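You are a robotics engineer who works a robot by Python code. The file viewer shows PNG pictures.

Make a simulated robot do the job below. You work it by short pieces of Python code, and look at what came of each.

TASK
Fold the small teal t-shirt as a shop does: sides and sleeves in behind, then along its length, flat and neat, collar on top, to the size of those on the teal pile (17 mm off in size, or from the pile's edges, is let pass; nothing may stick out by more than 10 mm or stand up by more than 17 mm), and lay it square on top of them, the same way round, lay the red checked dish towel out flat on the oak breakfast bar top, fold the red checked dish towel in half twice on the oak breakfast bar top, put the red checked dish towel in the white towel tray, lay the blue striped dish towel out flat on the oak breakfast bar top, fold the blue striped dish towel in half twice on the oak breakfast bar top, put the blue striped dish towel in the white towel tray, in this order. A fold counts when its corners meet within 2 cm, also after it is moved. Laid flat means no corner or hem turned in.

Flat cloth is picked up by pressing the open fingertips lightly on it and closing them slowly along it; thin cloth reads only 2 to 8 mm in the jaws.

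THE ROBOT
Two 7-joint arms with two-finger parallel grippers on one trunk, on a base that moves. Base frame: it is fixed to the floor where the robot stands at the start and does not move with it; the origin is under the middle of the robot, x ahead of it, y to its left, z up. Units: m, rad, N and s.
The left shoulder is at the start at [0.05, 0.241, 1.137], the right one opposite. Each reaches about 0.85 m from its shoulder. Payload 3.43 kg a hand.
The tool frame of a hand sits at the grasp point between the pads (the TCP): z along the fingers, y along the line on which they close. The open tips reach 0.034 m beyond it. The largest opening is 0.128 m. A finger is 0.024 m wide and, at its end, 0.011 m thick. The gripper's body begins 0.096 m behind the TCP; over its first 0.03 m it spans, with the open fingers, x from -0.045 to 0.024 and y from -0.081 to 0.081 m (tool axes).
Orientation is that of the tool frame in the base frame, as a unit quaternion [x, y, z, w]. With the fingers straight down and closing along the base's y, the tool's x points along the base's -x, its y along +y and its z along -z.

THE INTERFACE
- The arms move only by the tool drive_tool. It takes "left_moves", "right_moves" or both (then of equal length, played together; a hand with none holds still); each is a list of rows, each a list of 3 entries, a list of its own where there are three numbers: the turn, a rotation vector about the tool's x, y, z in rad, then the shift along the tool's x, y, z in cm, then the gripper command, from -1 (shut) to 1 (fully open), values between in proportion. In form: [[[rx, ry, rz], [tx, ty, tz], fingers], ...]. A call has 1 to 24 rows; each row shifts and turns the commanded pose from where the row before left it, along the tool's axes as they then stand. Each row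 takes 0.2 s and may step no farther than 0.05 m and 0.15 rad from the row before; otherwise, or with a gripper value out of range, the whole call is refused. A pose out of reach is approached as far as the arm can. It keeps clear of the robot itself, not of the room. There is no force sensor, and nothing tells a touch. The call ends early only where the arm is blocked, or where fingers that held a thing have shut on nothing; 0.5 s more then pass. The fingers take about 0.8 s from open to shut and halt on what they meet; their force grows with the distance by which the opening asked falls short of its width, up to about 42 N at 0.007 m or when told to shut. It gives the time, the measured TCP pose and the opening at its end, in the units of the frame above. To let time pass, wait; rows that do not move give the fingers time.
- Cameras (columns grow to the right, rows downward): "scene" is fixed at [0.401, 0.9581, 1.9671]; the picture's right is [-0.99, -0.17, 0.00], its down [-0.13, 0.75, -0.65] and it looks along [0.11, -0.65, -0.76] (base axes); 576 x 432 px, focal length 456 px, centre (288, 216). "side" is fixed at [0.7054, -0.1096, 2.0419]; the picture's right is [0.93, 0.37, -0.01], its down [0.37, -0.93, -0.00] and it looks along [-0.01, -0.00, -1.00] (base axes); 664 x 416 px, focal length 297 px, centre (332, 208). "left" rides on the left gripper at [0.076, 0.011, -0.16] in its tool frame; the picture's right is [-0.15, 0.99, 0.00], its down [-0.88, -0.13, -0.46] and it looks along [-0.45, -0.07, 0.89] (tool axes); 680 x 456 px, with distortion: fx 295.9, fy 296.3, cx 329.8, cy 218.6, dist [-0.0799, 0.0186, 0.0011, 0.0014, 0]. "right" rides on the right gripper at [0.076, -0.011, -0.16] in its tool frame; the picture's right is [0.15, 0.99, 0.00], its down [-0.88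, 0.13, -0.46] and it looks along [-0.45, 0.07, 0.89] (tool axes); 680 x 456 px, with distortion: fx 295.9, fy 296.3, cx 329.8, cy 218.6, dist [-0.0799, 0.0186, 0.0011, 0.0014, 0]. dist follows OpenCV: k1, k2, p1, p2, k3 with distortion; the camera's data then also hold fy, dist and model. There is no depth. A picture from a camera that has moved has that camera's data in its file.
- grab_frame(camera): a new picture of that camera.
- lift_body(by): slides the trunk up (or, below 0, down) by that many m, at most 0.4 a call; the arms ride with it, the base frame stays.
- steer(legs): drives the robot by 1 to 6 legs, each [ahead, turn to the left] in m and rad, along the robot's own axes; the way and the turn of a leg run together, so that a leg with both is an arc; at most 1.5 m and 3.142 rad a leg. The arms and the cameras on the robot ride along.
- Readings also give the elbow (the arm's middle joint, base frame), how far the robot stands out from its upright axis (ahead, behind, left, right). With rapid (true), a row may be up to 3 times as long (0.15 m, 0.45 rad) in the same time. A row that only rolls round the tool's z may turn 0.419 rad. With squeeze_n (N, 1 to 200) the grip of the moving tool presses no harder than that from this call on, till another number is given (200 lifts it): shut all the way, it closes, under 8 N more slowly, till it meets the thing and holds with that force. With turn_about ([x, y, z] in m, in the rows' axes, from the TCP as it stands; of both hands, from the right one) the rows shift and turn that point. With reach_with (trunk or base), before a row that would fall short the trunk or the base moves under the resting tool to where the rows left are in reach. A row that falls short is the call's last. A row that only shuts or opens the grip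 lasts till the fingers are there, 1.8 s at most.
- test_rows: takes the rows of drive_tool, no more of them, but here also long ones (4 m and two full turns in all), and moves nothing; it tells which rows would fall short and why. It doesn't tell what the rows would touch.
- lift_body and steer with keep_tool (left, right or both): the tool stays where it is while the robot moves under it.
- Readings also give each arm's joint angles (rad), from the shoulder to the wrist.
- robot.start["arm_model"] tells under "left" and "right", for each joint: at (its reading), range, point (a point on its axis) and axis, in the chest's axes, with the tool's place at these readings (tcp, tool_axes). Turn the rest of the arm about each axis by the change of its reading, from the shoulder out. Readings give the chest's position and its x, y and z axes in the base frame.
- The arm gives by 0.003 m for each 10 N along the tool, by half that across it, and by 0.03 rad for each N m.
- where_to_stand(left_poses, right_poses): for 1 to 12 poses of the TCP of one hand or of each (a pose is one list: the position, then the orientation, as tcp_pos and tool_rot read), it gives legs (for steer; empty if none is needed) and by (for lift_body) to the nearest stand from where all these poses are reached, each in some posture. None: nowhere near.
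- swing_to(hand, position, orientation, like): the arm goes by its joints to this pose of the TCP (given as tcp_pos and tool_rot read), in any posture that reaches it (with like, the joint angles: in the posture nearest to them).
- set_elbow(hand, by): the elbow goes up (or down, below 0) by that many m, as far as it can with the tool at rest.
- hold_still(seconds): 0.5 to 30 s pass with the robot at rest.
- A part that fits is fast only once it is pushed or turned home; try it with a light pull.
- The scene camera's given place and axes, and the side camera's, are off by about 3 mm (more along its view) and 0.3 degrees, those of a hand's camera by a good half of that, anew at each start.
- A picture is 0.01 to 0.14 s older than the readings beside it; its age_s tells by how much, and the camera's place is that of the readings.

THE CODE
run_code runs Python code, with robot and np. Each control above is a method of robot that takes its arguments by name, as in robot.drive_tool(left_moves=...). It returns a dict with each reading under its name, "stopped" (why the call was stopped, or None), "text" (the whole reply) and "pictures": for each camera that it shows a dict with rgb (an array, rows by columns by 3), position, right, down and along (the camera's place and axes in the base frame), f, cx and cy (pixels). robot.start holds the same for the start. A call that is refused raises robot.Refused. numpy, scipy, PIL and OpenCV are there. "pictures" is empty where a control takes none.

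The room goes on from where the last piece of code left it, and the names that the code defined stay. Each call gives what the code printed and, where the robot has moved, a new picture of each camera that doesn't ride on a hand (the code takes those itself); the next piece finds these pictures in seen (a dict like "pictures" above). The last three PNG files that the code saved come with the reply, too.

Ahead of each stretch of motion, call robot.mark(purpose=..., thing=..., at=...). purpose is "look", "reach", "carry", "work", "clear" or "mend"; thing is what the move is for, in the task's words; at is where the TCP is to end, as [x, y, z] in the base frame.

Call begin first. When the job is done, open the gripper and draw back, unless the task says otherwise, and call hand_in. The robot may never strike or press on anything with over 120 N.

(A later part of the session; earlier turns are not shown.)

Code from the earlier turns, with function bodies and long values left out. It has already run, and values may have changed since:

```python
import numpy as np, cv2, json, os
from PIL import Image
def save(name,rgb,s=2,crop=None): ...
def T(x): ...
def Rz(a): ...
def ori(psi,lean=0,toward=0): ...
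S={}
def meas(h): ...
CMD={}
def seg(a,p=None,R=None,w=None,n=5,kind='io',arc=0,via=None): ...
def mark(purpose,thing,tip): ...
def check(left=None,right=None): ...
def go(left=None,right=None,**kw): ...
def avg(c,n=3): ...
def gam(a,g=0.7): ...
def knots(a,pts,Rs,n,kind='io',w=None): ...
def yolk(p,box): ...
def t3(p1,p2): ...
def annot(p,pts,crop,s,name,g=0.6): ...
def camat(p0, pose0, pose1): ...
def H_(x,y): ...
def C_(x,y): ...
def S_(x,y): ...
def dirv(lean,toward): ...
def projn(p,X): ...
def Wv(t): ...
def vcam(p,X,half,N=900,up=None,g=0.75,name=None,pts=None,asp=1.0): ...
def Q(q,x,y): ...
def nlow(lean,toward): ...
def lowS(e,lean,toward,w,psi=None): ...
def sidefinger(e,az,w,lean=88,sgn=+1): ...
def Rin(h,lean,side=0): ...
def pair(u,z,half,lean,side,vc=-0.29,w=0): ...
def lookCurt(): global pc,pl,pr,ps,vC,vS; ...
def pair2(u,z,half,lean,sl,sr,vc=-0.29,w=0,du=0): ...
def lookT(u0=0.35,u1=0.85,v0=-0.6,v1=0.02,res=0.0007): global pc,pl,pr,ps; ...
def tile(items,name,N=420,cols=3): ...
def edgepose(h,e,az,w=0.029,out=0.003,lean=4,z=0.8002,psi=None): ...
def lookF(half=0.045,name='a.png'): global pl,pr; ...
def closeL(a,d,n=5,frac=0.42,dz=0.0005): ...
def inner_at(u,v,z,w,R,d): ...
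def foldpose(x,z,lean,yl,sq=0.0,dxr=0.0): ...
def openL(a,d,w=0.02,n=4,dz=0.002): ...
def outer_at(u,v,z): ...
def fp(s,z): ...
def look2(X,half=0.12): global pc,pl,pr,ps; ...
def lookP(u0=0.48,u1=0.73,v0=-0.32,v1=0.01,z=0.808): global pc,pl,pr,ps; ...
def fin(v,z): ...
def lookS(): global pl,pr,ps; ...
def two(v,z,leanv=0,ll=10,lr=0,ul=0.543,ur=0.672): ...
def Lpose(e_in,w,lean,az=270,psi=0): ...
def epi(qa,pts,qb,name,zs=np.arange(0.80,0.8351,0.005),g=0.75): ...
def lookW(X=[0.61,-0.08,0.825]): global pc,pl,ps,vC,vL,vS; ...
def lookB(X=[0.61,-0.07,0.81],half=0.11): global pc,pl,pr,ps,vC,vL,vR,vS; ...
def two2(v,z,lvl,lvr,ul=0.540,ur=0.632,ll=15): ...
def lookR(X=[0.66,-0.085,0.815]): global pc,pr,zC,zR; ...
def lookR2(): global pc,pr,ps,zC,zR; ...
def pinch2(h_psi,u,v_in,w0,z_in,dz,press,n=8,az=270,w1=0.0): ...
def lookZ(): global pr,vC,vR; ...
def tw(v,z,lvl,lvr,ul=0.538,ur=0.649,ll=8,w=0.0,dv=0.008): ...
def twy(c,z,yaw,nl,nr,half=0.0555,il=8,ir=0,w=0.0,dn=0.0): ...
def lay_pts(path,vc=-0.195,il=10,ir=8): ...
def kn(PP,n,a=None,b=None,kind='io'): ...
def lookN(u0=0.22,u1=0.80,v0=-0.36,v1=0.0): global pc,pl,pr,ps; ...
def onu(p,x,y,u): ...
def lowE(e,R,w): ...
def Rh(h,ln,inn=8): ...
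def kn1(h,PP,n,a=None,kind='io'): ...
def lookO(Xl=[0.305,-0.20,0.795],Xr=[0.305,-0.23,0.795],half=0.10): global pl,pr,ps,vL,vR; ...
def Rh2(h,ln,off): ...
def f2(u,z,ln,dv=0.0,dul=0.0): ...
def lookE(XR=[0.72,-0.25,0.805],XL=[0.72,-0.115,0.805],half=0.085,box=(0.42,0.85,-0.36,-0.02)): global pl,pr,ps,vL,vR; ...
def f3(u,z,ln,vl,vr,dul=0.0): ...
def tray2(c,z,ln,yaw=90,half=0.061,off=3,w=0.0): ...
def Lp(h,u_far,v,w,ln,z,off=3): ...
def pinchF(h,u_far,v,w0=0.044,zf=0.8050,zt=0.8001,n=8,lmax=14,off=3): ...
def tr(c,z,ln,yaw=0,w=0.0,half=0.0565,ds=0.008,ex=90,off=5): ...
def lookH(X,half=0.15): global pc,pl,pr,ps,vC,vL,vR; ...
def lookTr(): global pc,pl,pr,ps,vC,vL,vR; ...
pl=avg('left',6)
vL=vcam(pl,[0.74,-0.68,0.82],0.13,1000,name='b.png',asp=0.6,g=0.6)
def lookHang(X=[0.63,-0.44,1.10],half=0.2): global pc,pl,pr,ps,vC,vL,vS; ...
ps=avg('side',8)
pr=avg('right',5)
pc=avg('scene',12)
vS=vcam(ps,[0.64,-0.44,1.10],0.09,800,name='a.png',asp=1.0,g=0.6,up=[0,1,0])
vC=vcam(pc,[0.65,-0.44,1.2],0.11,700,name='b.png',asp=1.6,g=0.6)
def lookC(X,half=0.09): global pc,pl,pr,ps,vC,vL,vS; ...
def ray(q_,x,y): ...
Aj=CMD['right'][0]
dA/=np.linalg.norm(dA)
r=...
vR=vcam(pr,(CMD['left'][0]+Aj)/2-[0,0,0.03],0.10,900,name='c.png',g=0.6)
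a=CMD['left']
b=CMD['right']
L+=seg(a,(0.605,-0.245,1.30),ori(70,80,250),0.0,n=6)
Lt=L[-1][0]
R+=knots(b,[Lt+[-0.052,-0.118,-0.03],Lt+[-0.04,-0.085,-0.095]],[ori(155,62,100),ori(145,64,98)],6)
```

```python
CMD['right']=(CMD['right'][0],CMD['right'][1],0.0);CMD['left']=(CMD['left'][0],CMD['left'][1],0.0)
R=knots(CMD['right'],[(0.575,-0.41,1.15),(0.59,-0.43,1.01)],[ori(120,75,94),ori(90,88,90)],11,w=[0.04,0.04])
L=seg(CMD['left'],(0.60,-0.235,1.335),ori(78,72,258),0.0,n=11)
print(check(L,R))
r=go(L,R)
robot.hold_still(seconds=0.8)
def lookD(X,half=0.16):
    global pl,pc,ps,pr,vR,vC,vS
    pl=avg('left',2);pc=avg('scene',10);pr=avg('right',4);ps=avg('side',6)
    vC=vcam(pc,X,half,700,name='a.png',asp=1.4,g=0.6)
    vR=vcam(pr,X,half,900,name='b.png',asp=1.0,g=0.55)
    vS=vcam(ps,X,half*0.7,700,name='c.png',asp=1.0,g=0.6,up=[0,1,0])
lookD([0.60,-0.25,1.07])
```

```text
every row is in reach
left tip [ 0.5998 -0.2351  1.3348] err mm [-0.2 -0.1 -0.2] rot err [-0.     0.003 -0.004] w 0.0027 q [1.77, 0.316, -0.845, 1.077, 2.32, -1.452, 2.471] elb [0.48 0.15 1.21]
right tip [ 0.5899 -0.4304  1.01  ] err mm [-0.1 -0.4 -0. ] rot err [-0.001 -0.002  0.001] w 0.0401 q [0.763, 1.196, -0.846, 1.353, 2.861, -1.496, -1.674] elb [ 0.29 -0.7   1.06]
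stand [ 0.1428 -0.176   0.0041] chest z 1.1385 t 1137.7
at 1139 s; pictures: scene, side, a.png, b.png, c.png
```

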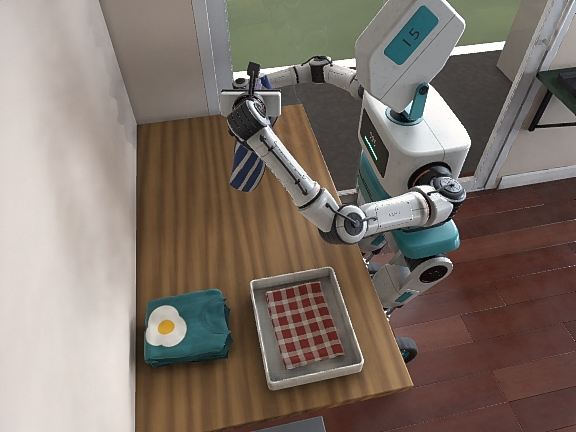

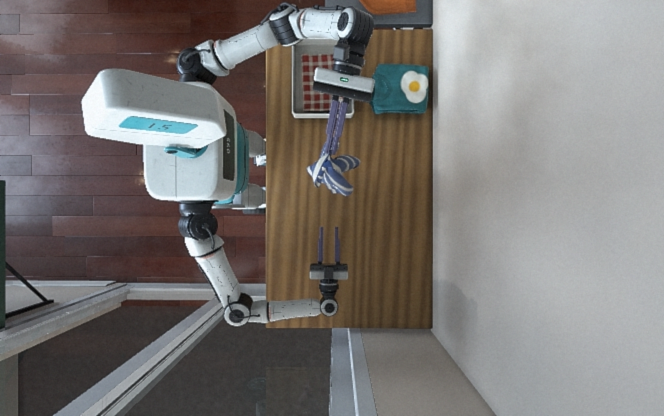

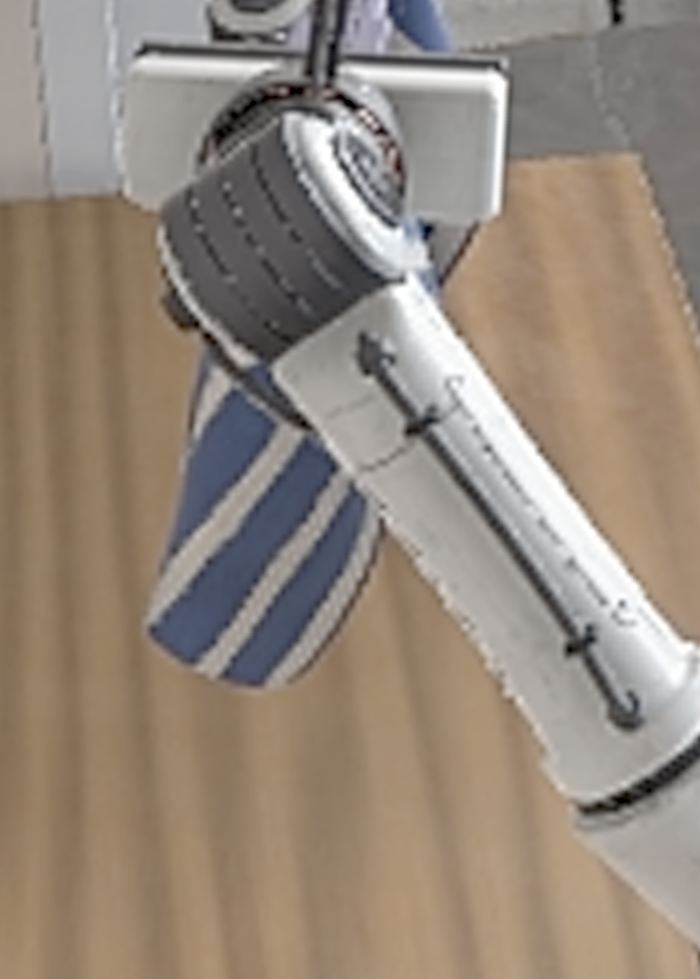

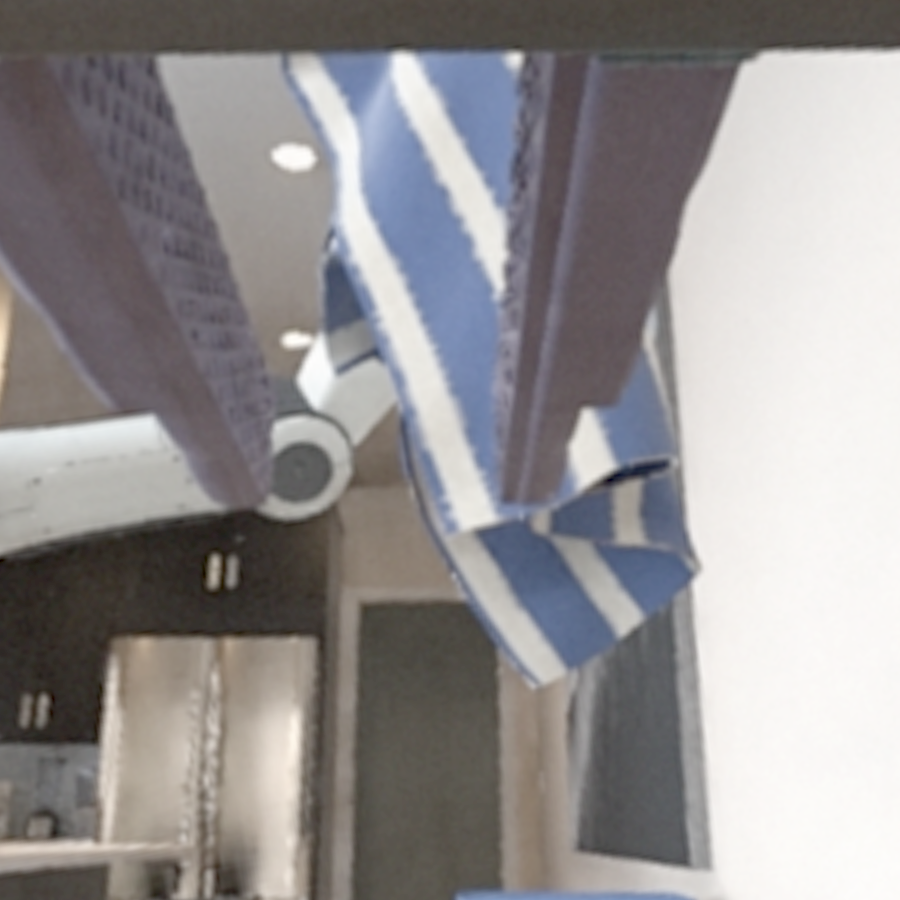

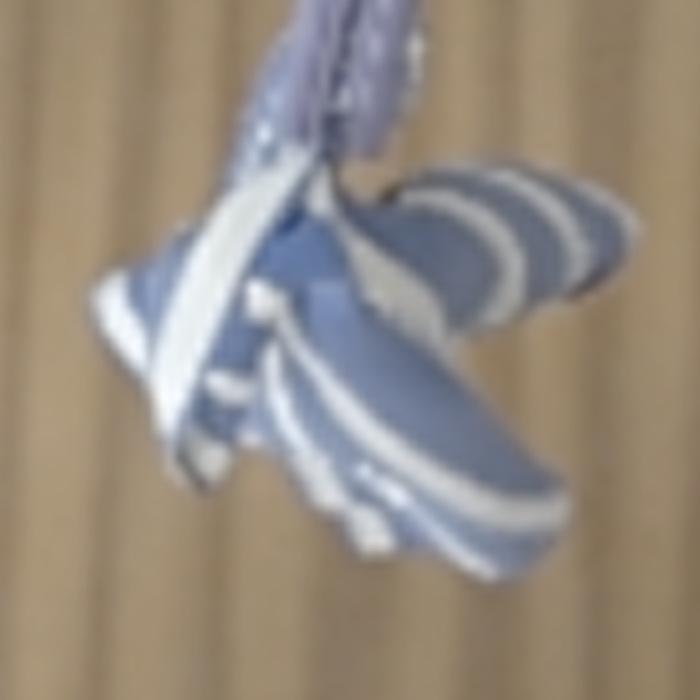

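```python
o=np.ascontiguousarray(gam(vS['rgb'],0.6)).astype(np.uint8)
for (x,y),col in zip(((450,533),(597,485),(672,460),(535,688),(385,310),(345,170)),((0,255,0),(255,0,0),(255,255,0),(0,255,255),(255,0,255),(0,0,0))):
    C,d=ray(vR,x,y)
    for v in np.arange(-0.32,-0.19,0.01):
        X=C+d*(v-C[1])/d[1];xx,yy=projn(vS,Wv(X));cv2.circle(o,(int(xx),int(yy)),3,col,-1)
    print((x,y),[(C+d*(v-C[1])/d[1]).round(3).tolist() for v in (-0.31,-0.28,-0.25)])
Image.fromarray(o).save('a.png')
save('b.png',gam(pl['rgb'],0.7),1.3)
```

```text
(450, 533) [[0.6, -0.31, 1.024], [0.6, -0.28, 1.032], [0.6, -0.25, 1.04]]
(597, 485) [[0.644, -0.31, 1.039], [0.648, -0.28, 1.048], [0.652, -0.25, 1.057]]
(672, 460) [[0.666, -0.31, 1.046], [0.672, -0.28, 1.056], [0.679, -0.25, 1.066]]
(535, 688) [[0.624, -0.31, 0.979], [0.626, -0.28, 0.983], [0.628, -0.25, 0.987]]
(385, 310) [[0.58, -0.31, 1.096], [0.578, -0.28, 1.11], [0.576, -0.25, 1.125]]
(345, 170) [[0.566, -0.31, 1.146], [0.563, -0.28, 1.166], [0.559, -0.25, 1.185]]
at 1139 s; pictures: a.png, b.png
```

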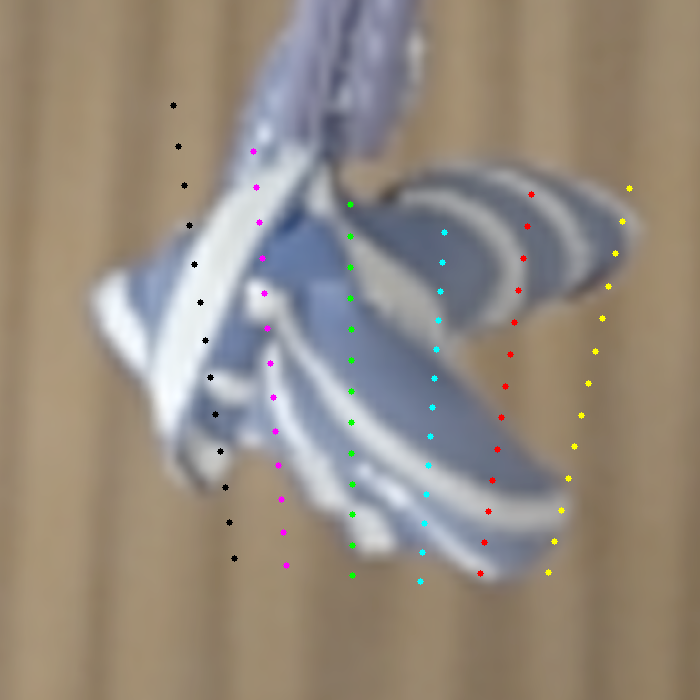

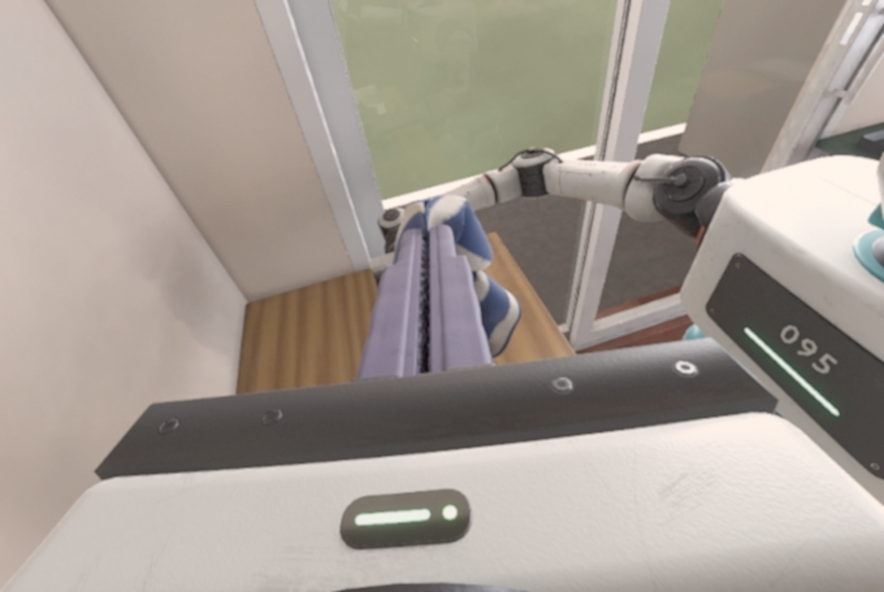

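```python
Lt=np.array([0.645,-0.22,1.345])
C2=Lt+Rz(np.radians(50))@np.array([0,-0.073,-0.31]);print(C2)
az=35;dd=np.array([np.cos(np.radians(az)),np.sin(np.radians(az)),0])
L=seg(CMD['left'],Lt,ori(128,72,308),0.0,n=12)
R=knots(CMD['right'],[(0.61,-0.385,1.03),C2-dd*0.06+[0,0,0.005]],[ori(62,93,62),ori(az,98,az)],12,w=[0.04,0.035])
print(check(L,R))
r=go(L,R)
robot.hold_still(seconds=0.8)
lookD(C2,0.08)
```

```text
[ 0.7009 -0.2669  1.035 ]
every row is in reach
left tip [ 0.6442 -0.2204  1.3448] err mm [-0.8 -0.4 -0.2] rot err [0.    0.    0.005] w 0.0027 q [2.84, 0.515, -2.232, 1.752, 2.698, -0.353, 3.028] elb [0.28 0.2  1.4 ]
right tip [ 0.6513 -0.3014  1.0399] err mm [-0.5 -0.  -0.1] rot err [ 0.003 -0.004  0.001] w 0.037 q [0.143, 1.028, -0.529, 2.323, 2.44, 0.29, -1.534] elb [ 0.23 -0.68  0.97]
stand [ 0.1428 -0.176   0.0041] chest z 1.1391 t 1141.9
at 1143 s; pictures: scene, side, a.png, b.png, c.png
```

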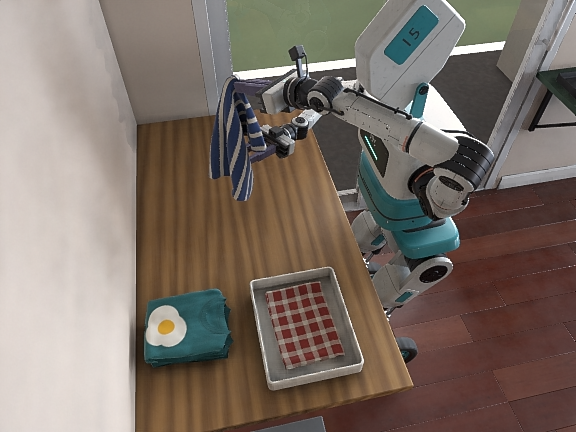

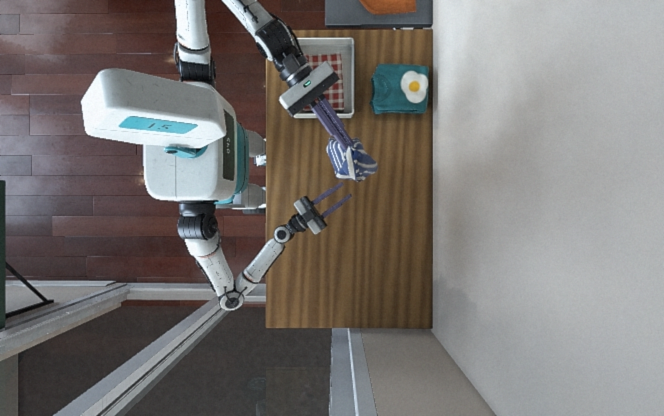

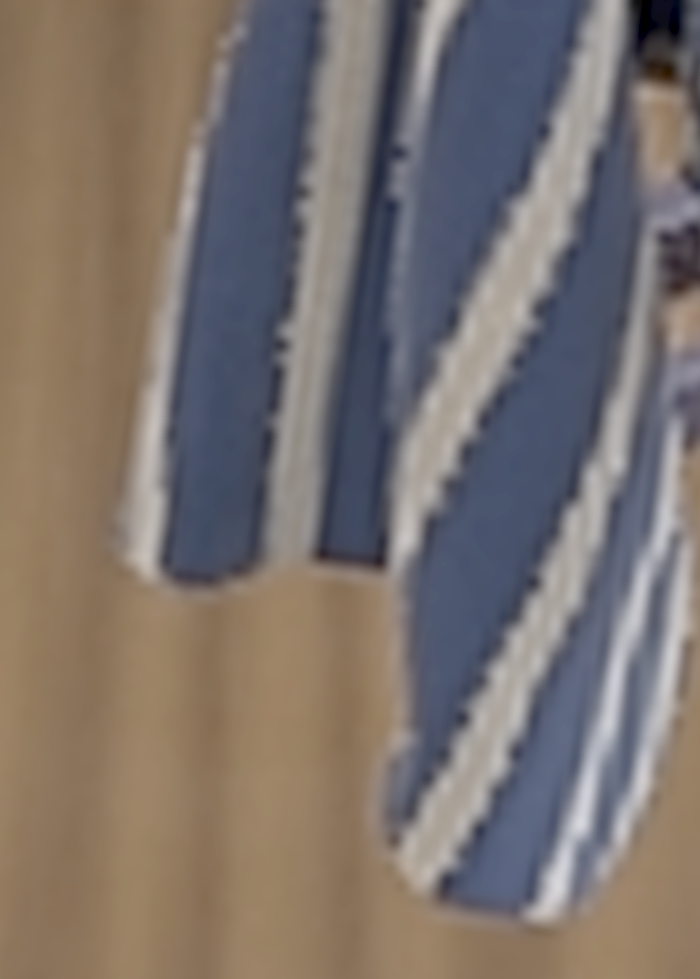

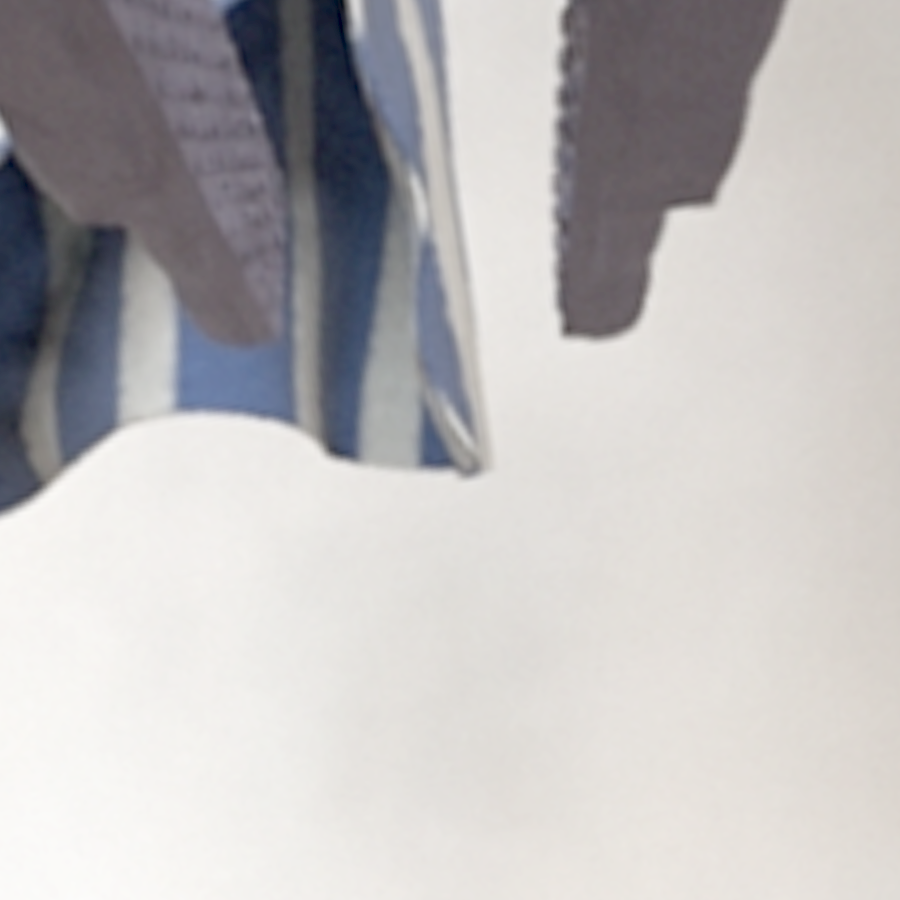

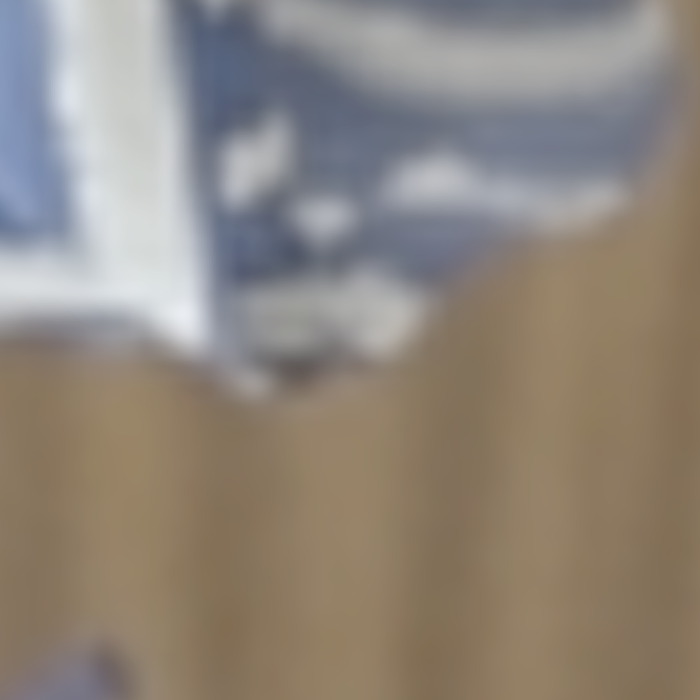

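```python
C,d=ray(vR,462,470); s_=((C2-C)@dd)/(d@dd); C2b=C+d*s_; print(C2b)
rt=np.array([dd[1],-dd[0],0])
R=seg(CMD['right'],C2b+dd*0.028+[0,0,0.017]-rt*0.003,ori(az,98,az),0.03,n=7)
r=go(None,R)
lookD(C2,0.06)
```

```text
[ 0.7021 -0.2687  1.0311]
left tip [ 0.645  -0.22    1.3446] err mm [ 0.   0.  -0.4] rot err [-0.     0.     0.002] w 0.0027 q [2.834, 0.518, -2.231, 1.751, 2.695, -0.354, 3.026] elb [0.28 0.2  1.4 ]
right tip [ 0.7237 -0.2497  1.0484] err mm [0.4 0.4 0.3] rot err [-0.004 -0.002  0.002] w 0.031 q [0.634, 0.866, -0.918, 2.1, 2.601, 0.382, -1.641] elb [ 0.33 -0.64  0.98]
stand [ 0.1428 -0.176   0.0041] chest z 1.1396 t 1145.3
at 1146 s; pictures: scene, side, a.png, b.png, c.png
```

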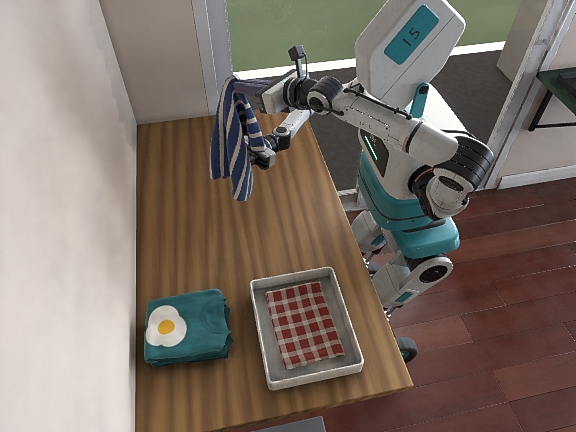

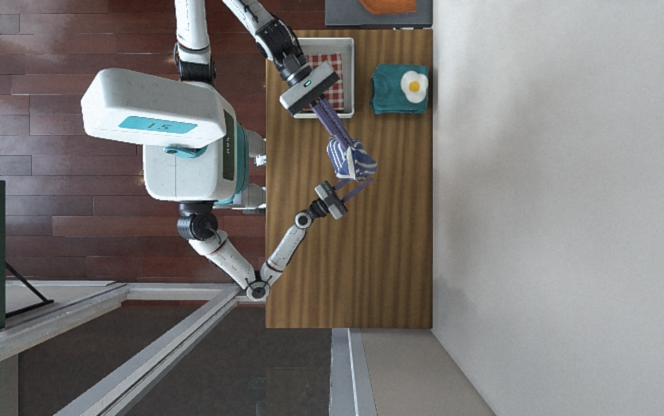

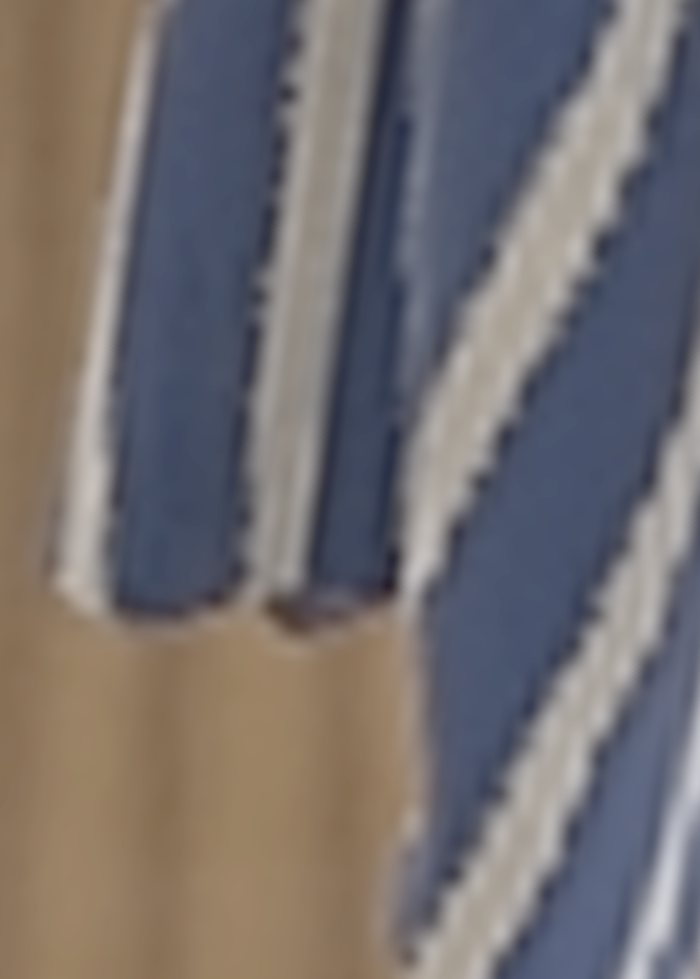

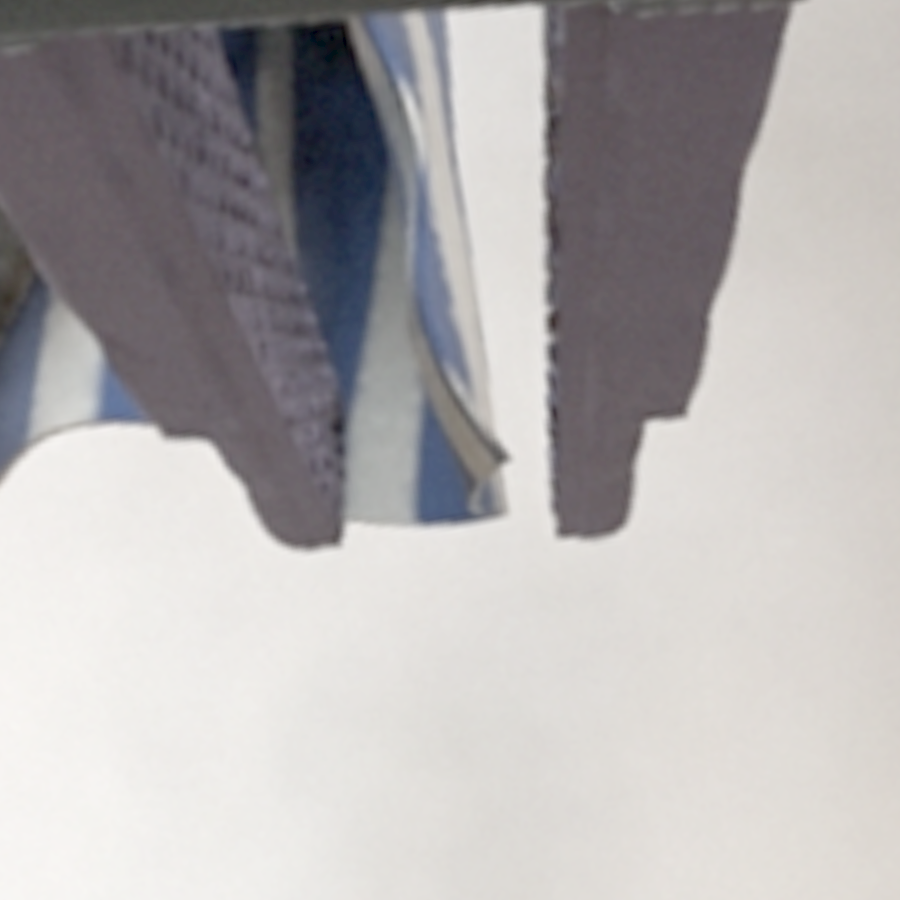

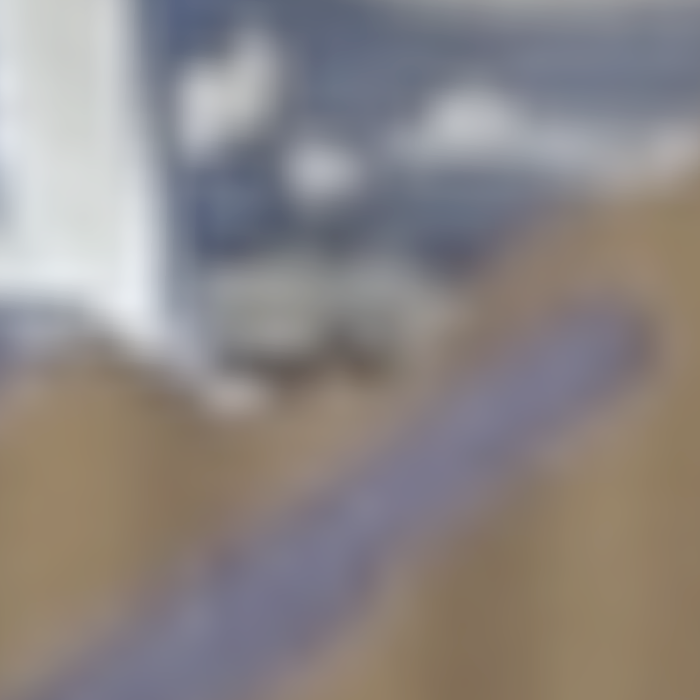

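```python
C_,d_=ray(vR,507,459)
Am=np.array([d,-d_]).T; t=np.linalg.lstsq(Am,C_-C,rcond=None)[0]; X=C+d*t[0]; p,Rm=meas('right'); print(X,((X-p)@Rm).round(4))
a=CMD['right']
R=seg(a,a[0]+rt*0.003+[0,0,-0.003],a[1],0.0,n=4);R+=[R[-1]]
r=go(None,R);print(r['right_gripper_width'])
lookD(C2,0.06)
def dist(): return np.linalg.norm(meas('left')[0]-meas('right')[0])
print(dist())
```

```text
[ 0.6895 -0.2783  1.0249] [ 0.0171 -0.0036 -0.0472]
left tip [ 0.6449 -0.2201  1.3449] err mm [-0.1 -0.1 -0.1] rot err [-0.     0.     0.002] w 0.0027 q [2.836, 0.517, -2.231, 1.751, 2.695, -0.354, 3.026] elb [0.28 0.2  1.4 ]
right tip [ 0.7246 -0.2525  1.0449] err mm [-0.4  0.1 -0.3] rot err [-0.004 -0.001  0.002] w 0.0019 q [0.62, 0.867, -0.906, 2.091, 2.585, 0.367, -1.628] elb [ 0.33 -0.65  0.97]
stand [ 0.1428 -0.176   0.0041] chest z 1.1396 t 1147.4
0.0019
0.31211426020311606
at 1148 s; pictures: scene, side, a.png, b.png, c.png
```

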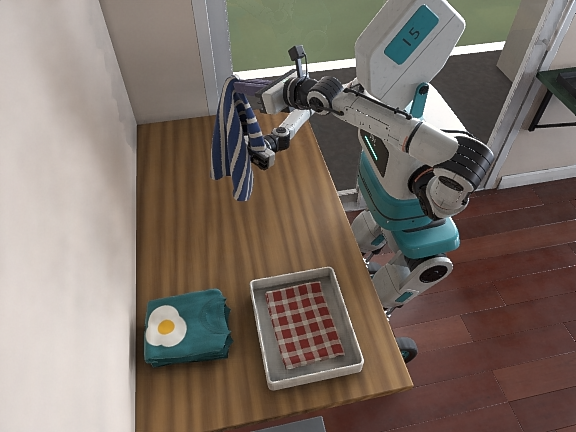

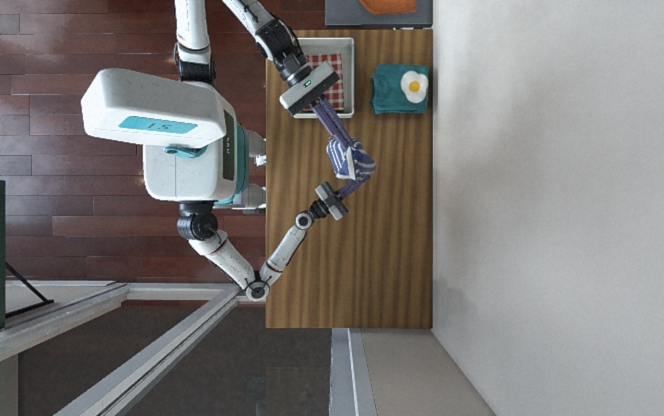

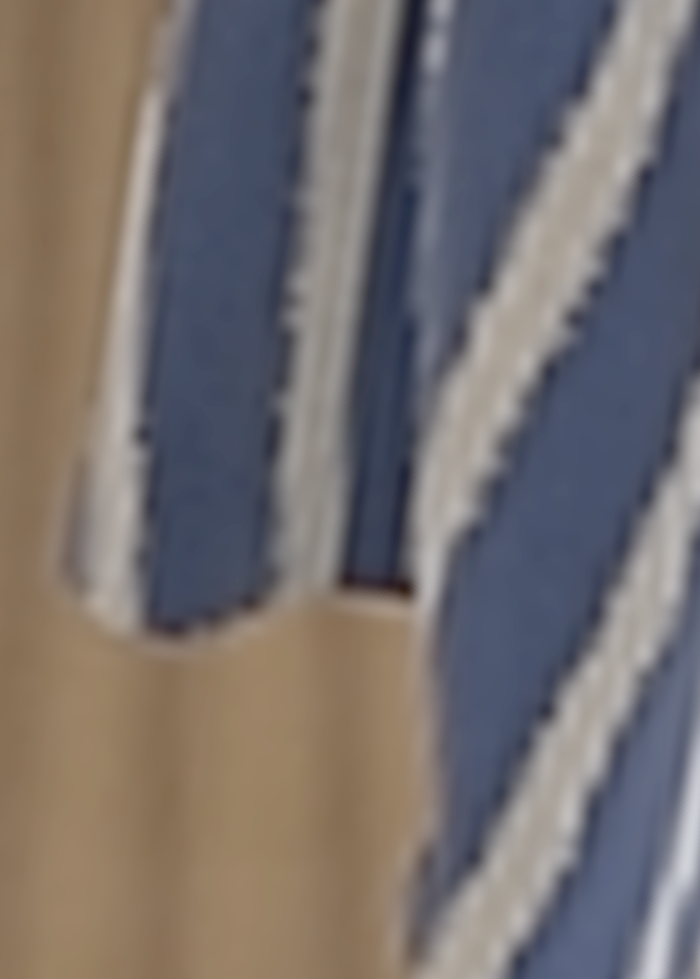

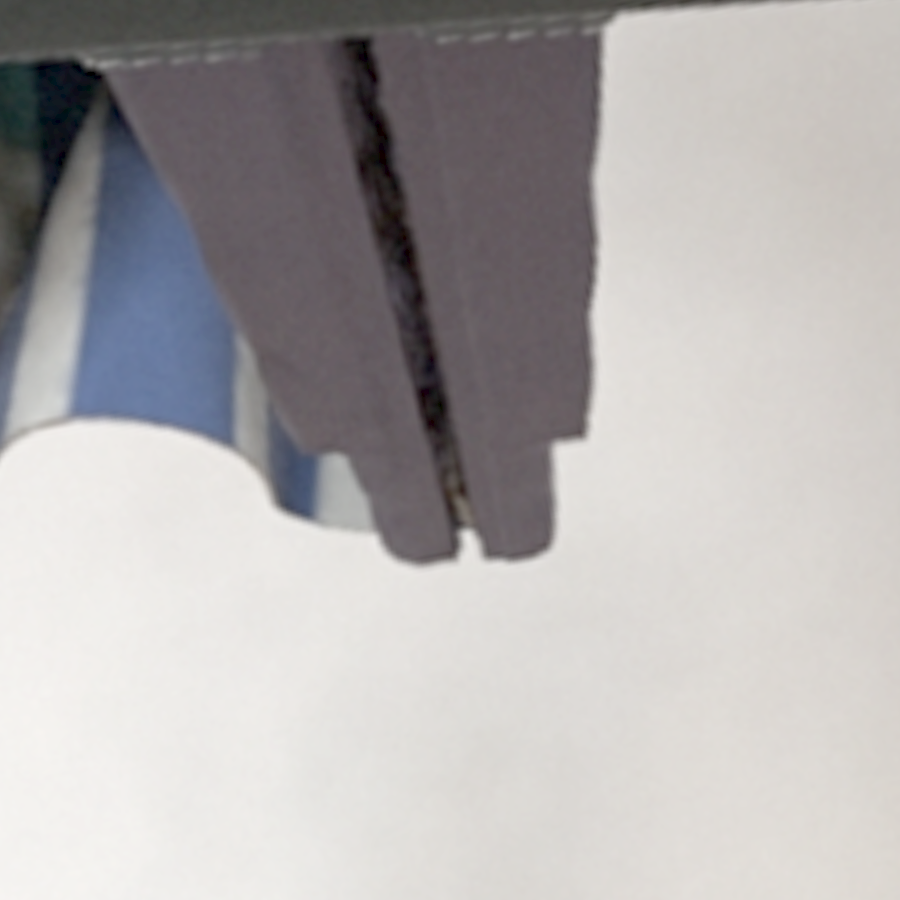

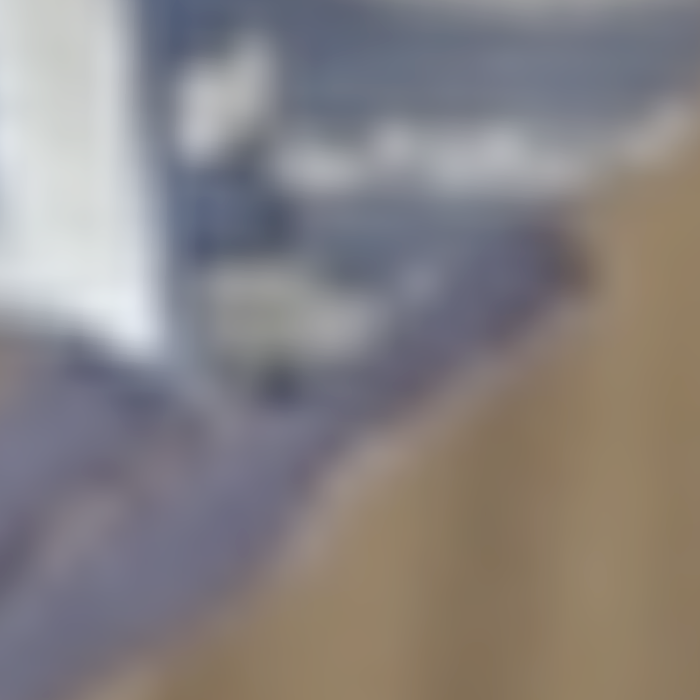

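```python
mark('work','blue striped dish towel',(0.68,-0.50,1.2))
L=knots(CMD['left'],[(0.655,-0.185,1.29),(0.67,-0.14,1.22)],[ori(108,68,292),ori(90,65,275)],16)
R=knots(CMD['right'],[(0.71,-0.345,1.11),(0.67,-0.425,1.22)],[ori(62,68,40),ori(90,38,40)],16)
print(check(L,R))
r=go(L,R)
def lookK():
    global pl,pr,pc,ps,vC,vS,vL,vR
    pl=avg('left',3); pr=avg('right',3); pc=avg('scene',5); ps=avg('side',4)
    X=(CMD['left'][0]+CMD['right'][0])/2
    vS=vcam(ps,X,0.28,900,up=[1,0,0],name='a.png',asp=0.45)
    vC=vcam(pc,X-[0,0,0.12],0.22,700,name='b.png',asp=1.2,g=0.65)
    save('c.png',np.hstack([gam(pl['rgb'],0.7),gam(pr['rgb'],0.7)])[:330],1.15)
lookK();print(dist())
```

```text
right hand would fall short: row 7, 8, 9, 10, 11, 12, 13, 14 (row 7: joint 3, 5 at its end (1 is at the shoulder); short by 0.009 m and 0.052 rad; another posture of the arm reaches the last pose; with reach_with the robot looks for a place from which the rows are in reach)
Traceback (most recent call last):
  File "code459", line 5, in <module>
    r=go(L,R)
  File "code45", line 14, in go
    return _go(out.get('left'),out.get('right'),**kw)
  File "code16", line 14, in go
    if 'every row is in reach' not in t: raise RuntimeError('not run: '+t)
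                                         ^^^^^^^^^^^^^^^^^^^^^^^^^^^^^^^^^
RuntimeError: not run: right hand would fall short: row 7, 8, 9, 10, 11, 12, 13, 14 (row 7: joint 3, 5 at its end (1 is at the shoulder); short by 0.009 m and 0.052 rad; another posture of the arm reaches the last pose; with reach_with the robot looks for a place from which the rows are in reach)
at 1148 s; pictures: scene, side
```

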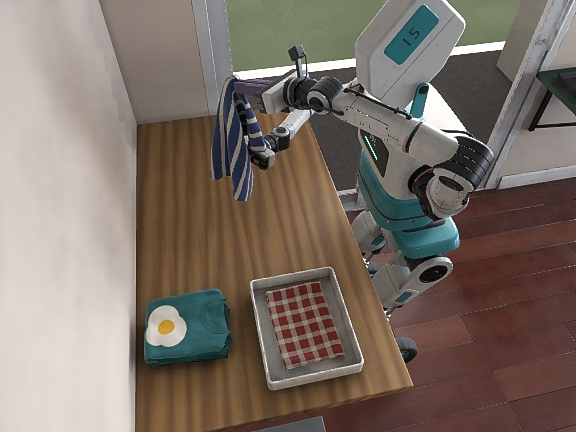

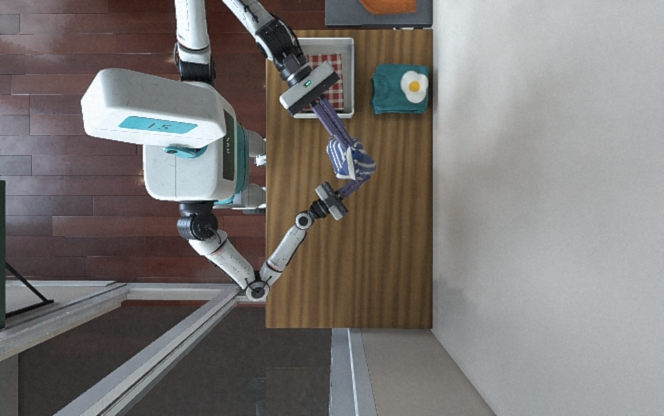

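```python
L=knots(CMD['left'],[(0.65,-0.195,1.31),(0.66,-0.165,1.265),(0.67,-0.14,1.22)],[ori(115,70,297),ori(101,67,285),ori(90,65,275)],18)
R=knots(CMD['right'],[(0.69,-0.29,1.075),(0.675,-0.365,1.14),(0.67,-0.425,1.22)],[ori(68,92,68),ori(82,66,68),ori(90,38,45)],18)
print(check(L,R))
r=go(L,R)
def lookK():
    global pl,pr,pc,ps,vC,vS,vL,vR
    pl=avg('left',3); pr=avg('right',3); pc=avg('scene',5); ps=avg('side',4)
    X=(CMD['left'][0]+CMD['right'][0])/2
    vS=vcam(ps,X,0.28,900,up=[1,0,0],name='a.png',asp=0.45)
    vC=vcam(pc,X-[0,0,0.12],0.22,700,name='b.png',asp=1.2,g=0.65)
    save('c.png',np.hstack([gam(pl['rgb'],0.7),gam(pr['rgb'],0.7)])[:330],1.15)
lookK();print(dist())
```

```text
every row is in reach
left tip [ 0.6704 -0.1404  1.2196] err mm [ 0.4 -0.4 -0.4] rot err [-0.002  0.001 -0.002] w 0.0027 q [1.885, 0.738, -1.433, 1.353, 2.557, -1.147, 2.21] elb [0.42 0.26 1.22]
right tip [ 0.67   -0.4247  1.22  ] err mm [ 0.   0.3 -0. ] rot err [ 0.002 -0.002 -0.001] w 0.0019 q [1.854, 0.906, -0.962, 1.466, 1.777, -1.747, -0.855] elb [ 0.39 -0.65  1.21]
stand [ 0.1428 -0.176   0.0041] chest z 1.1392 t 1152.5
0.2842795692119372
at 1154 s; pictures: scene, side, a.png, b.png, c.png
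```

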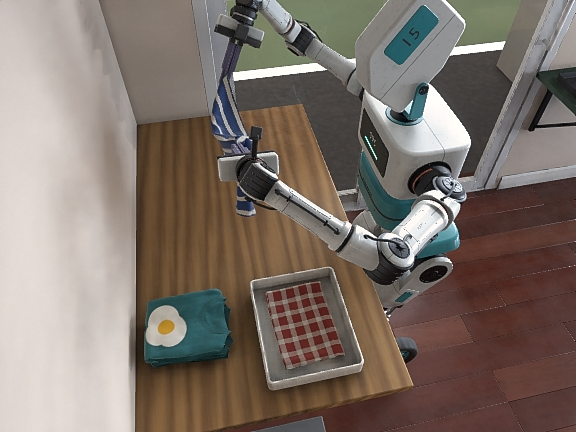

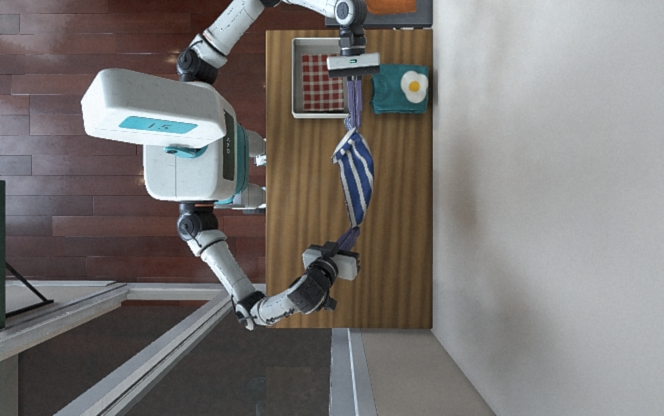

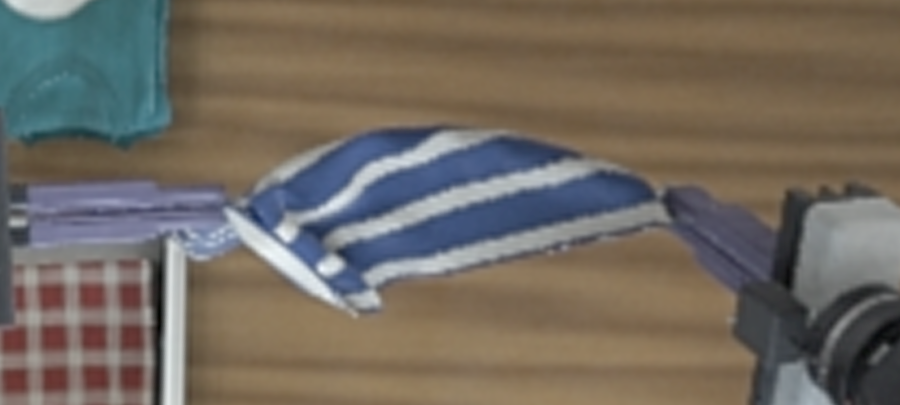

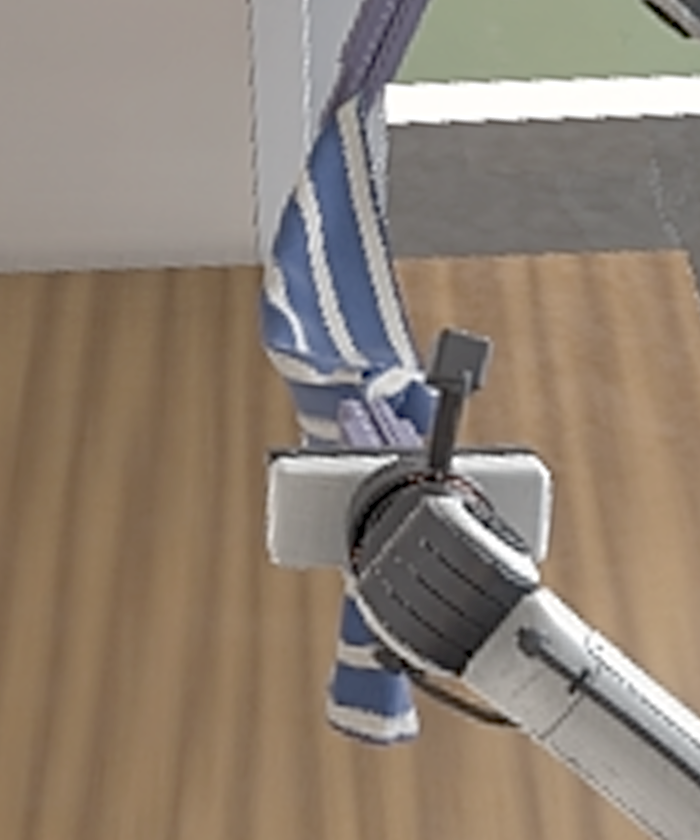

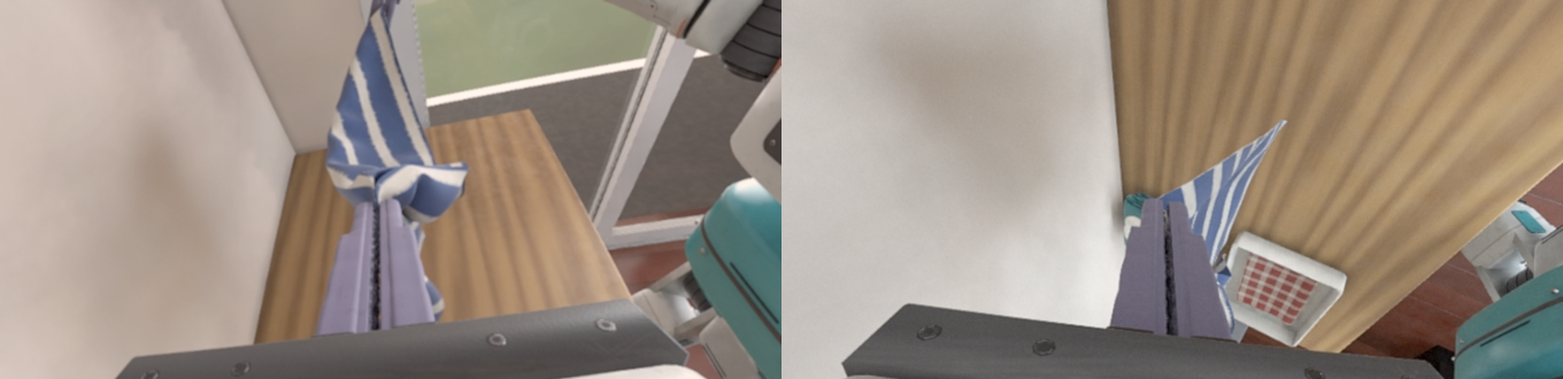

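```python
a=CMD['left']
L=[a]+seg(a,a[0]+[0,0.06,0],a[1],0.0,n=8,kind='l')
try:
    r=go(L,None,squeeze_n=2.0)
except Exception as e: print('ERR',e)
print(S['left_gripper_width'],S['right_gripper_width'],dist())
lookK()
```

```text
left tip [ 0.6698 -0.0798  1.2198] err mm [-0.2  0.2 -0.2] rot err [-0.004 -0.    -0.001] w 0.0032 q [1.827, 0.826, -1.333, 1.306, 2.532, -1.295, 2.169] elb [0.4  0.28 1.2 ]
right tip [ 0.6699 -0.4245  1.2197] err mm [-0.1  0.5 -0.3] rot err [0.002 0.    0.001] w 0.0019 q [1.854, 0.906, -0.962, 1.466, 1.777, -1.747, -0.855] elb [ 0.39 -0.65  1.21]
stand [ 0.1429 -0.176   0.0041] chest z 1.1389 t 1155.9
0.0032 0.0019 0.34475684220534086
at 1158 s; pictures: scene, side, a.png, b.png, c.png
```

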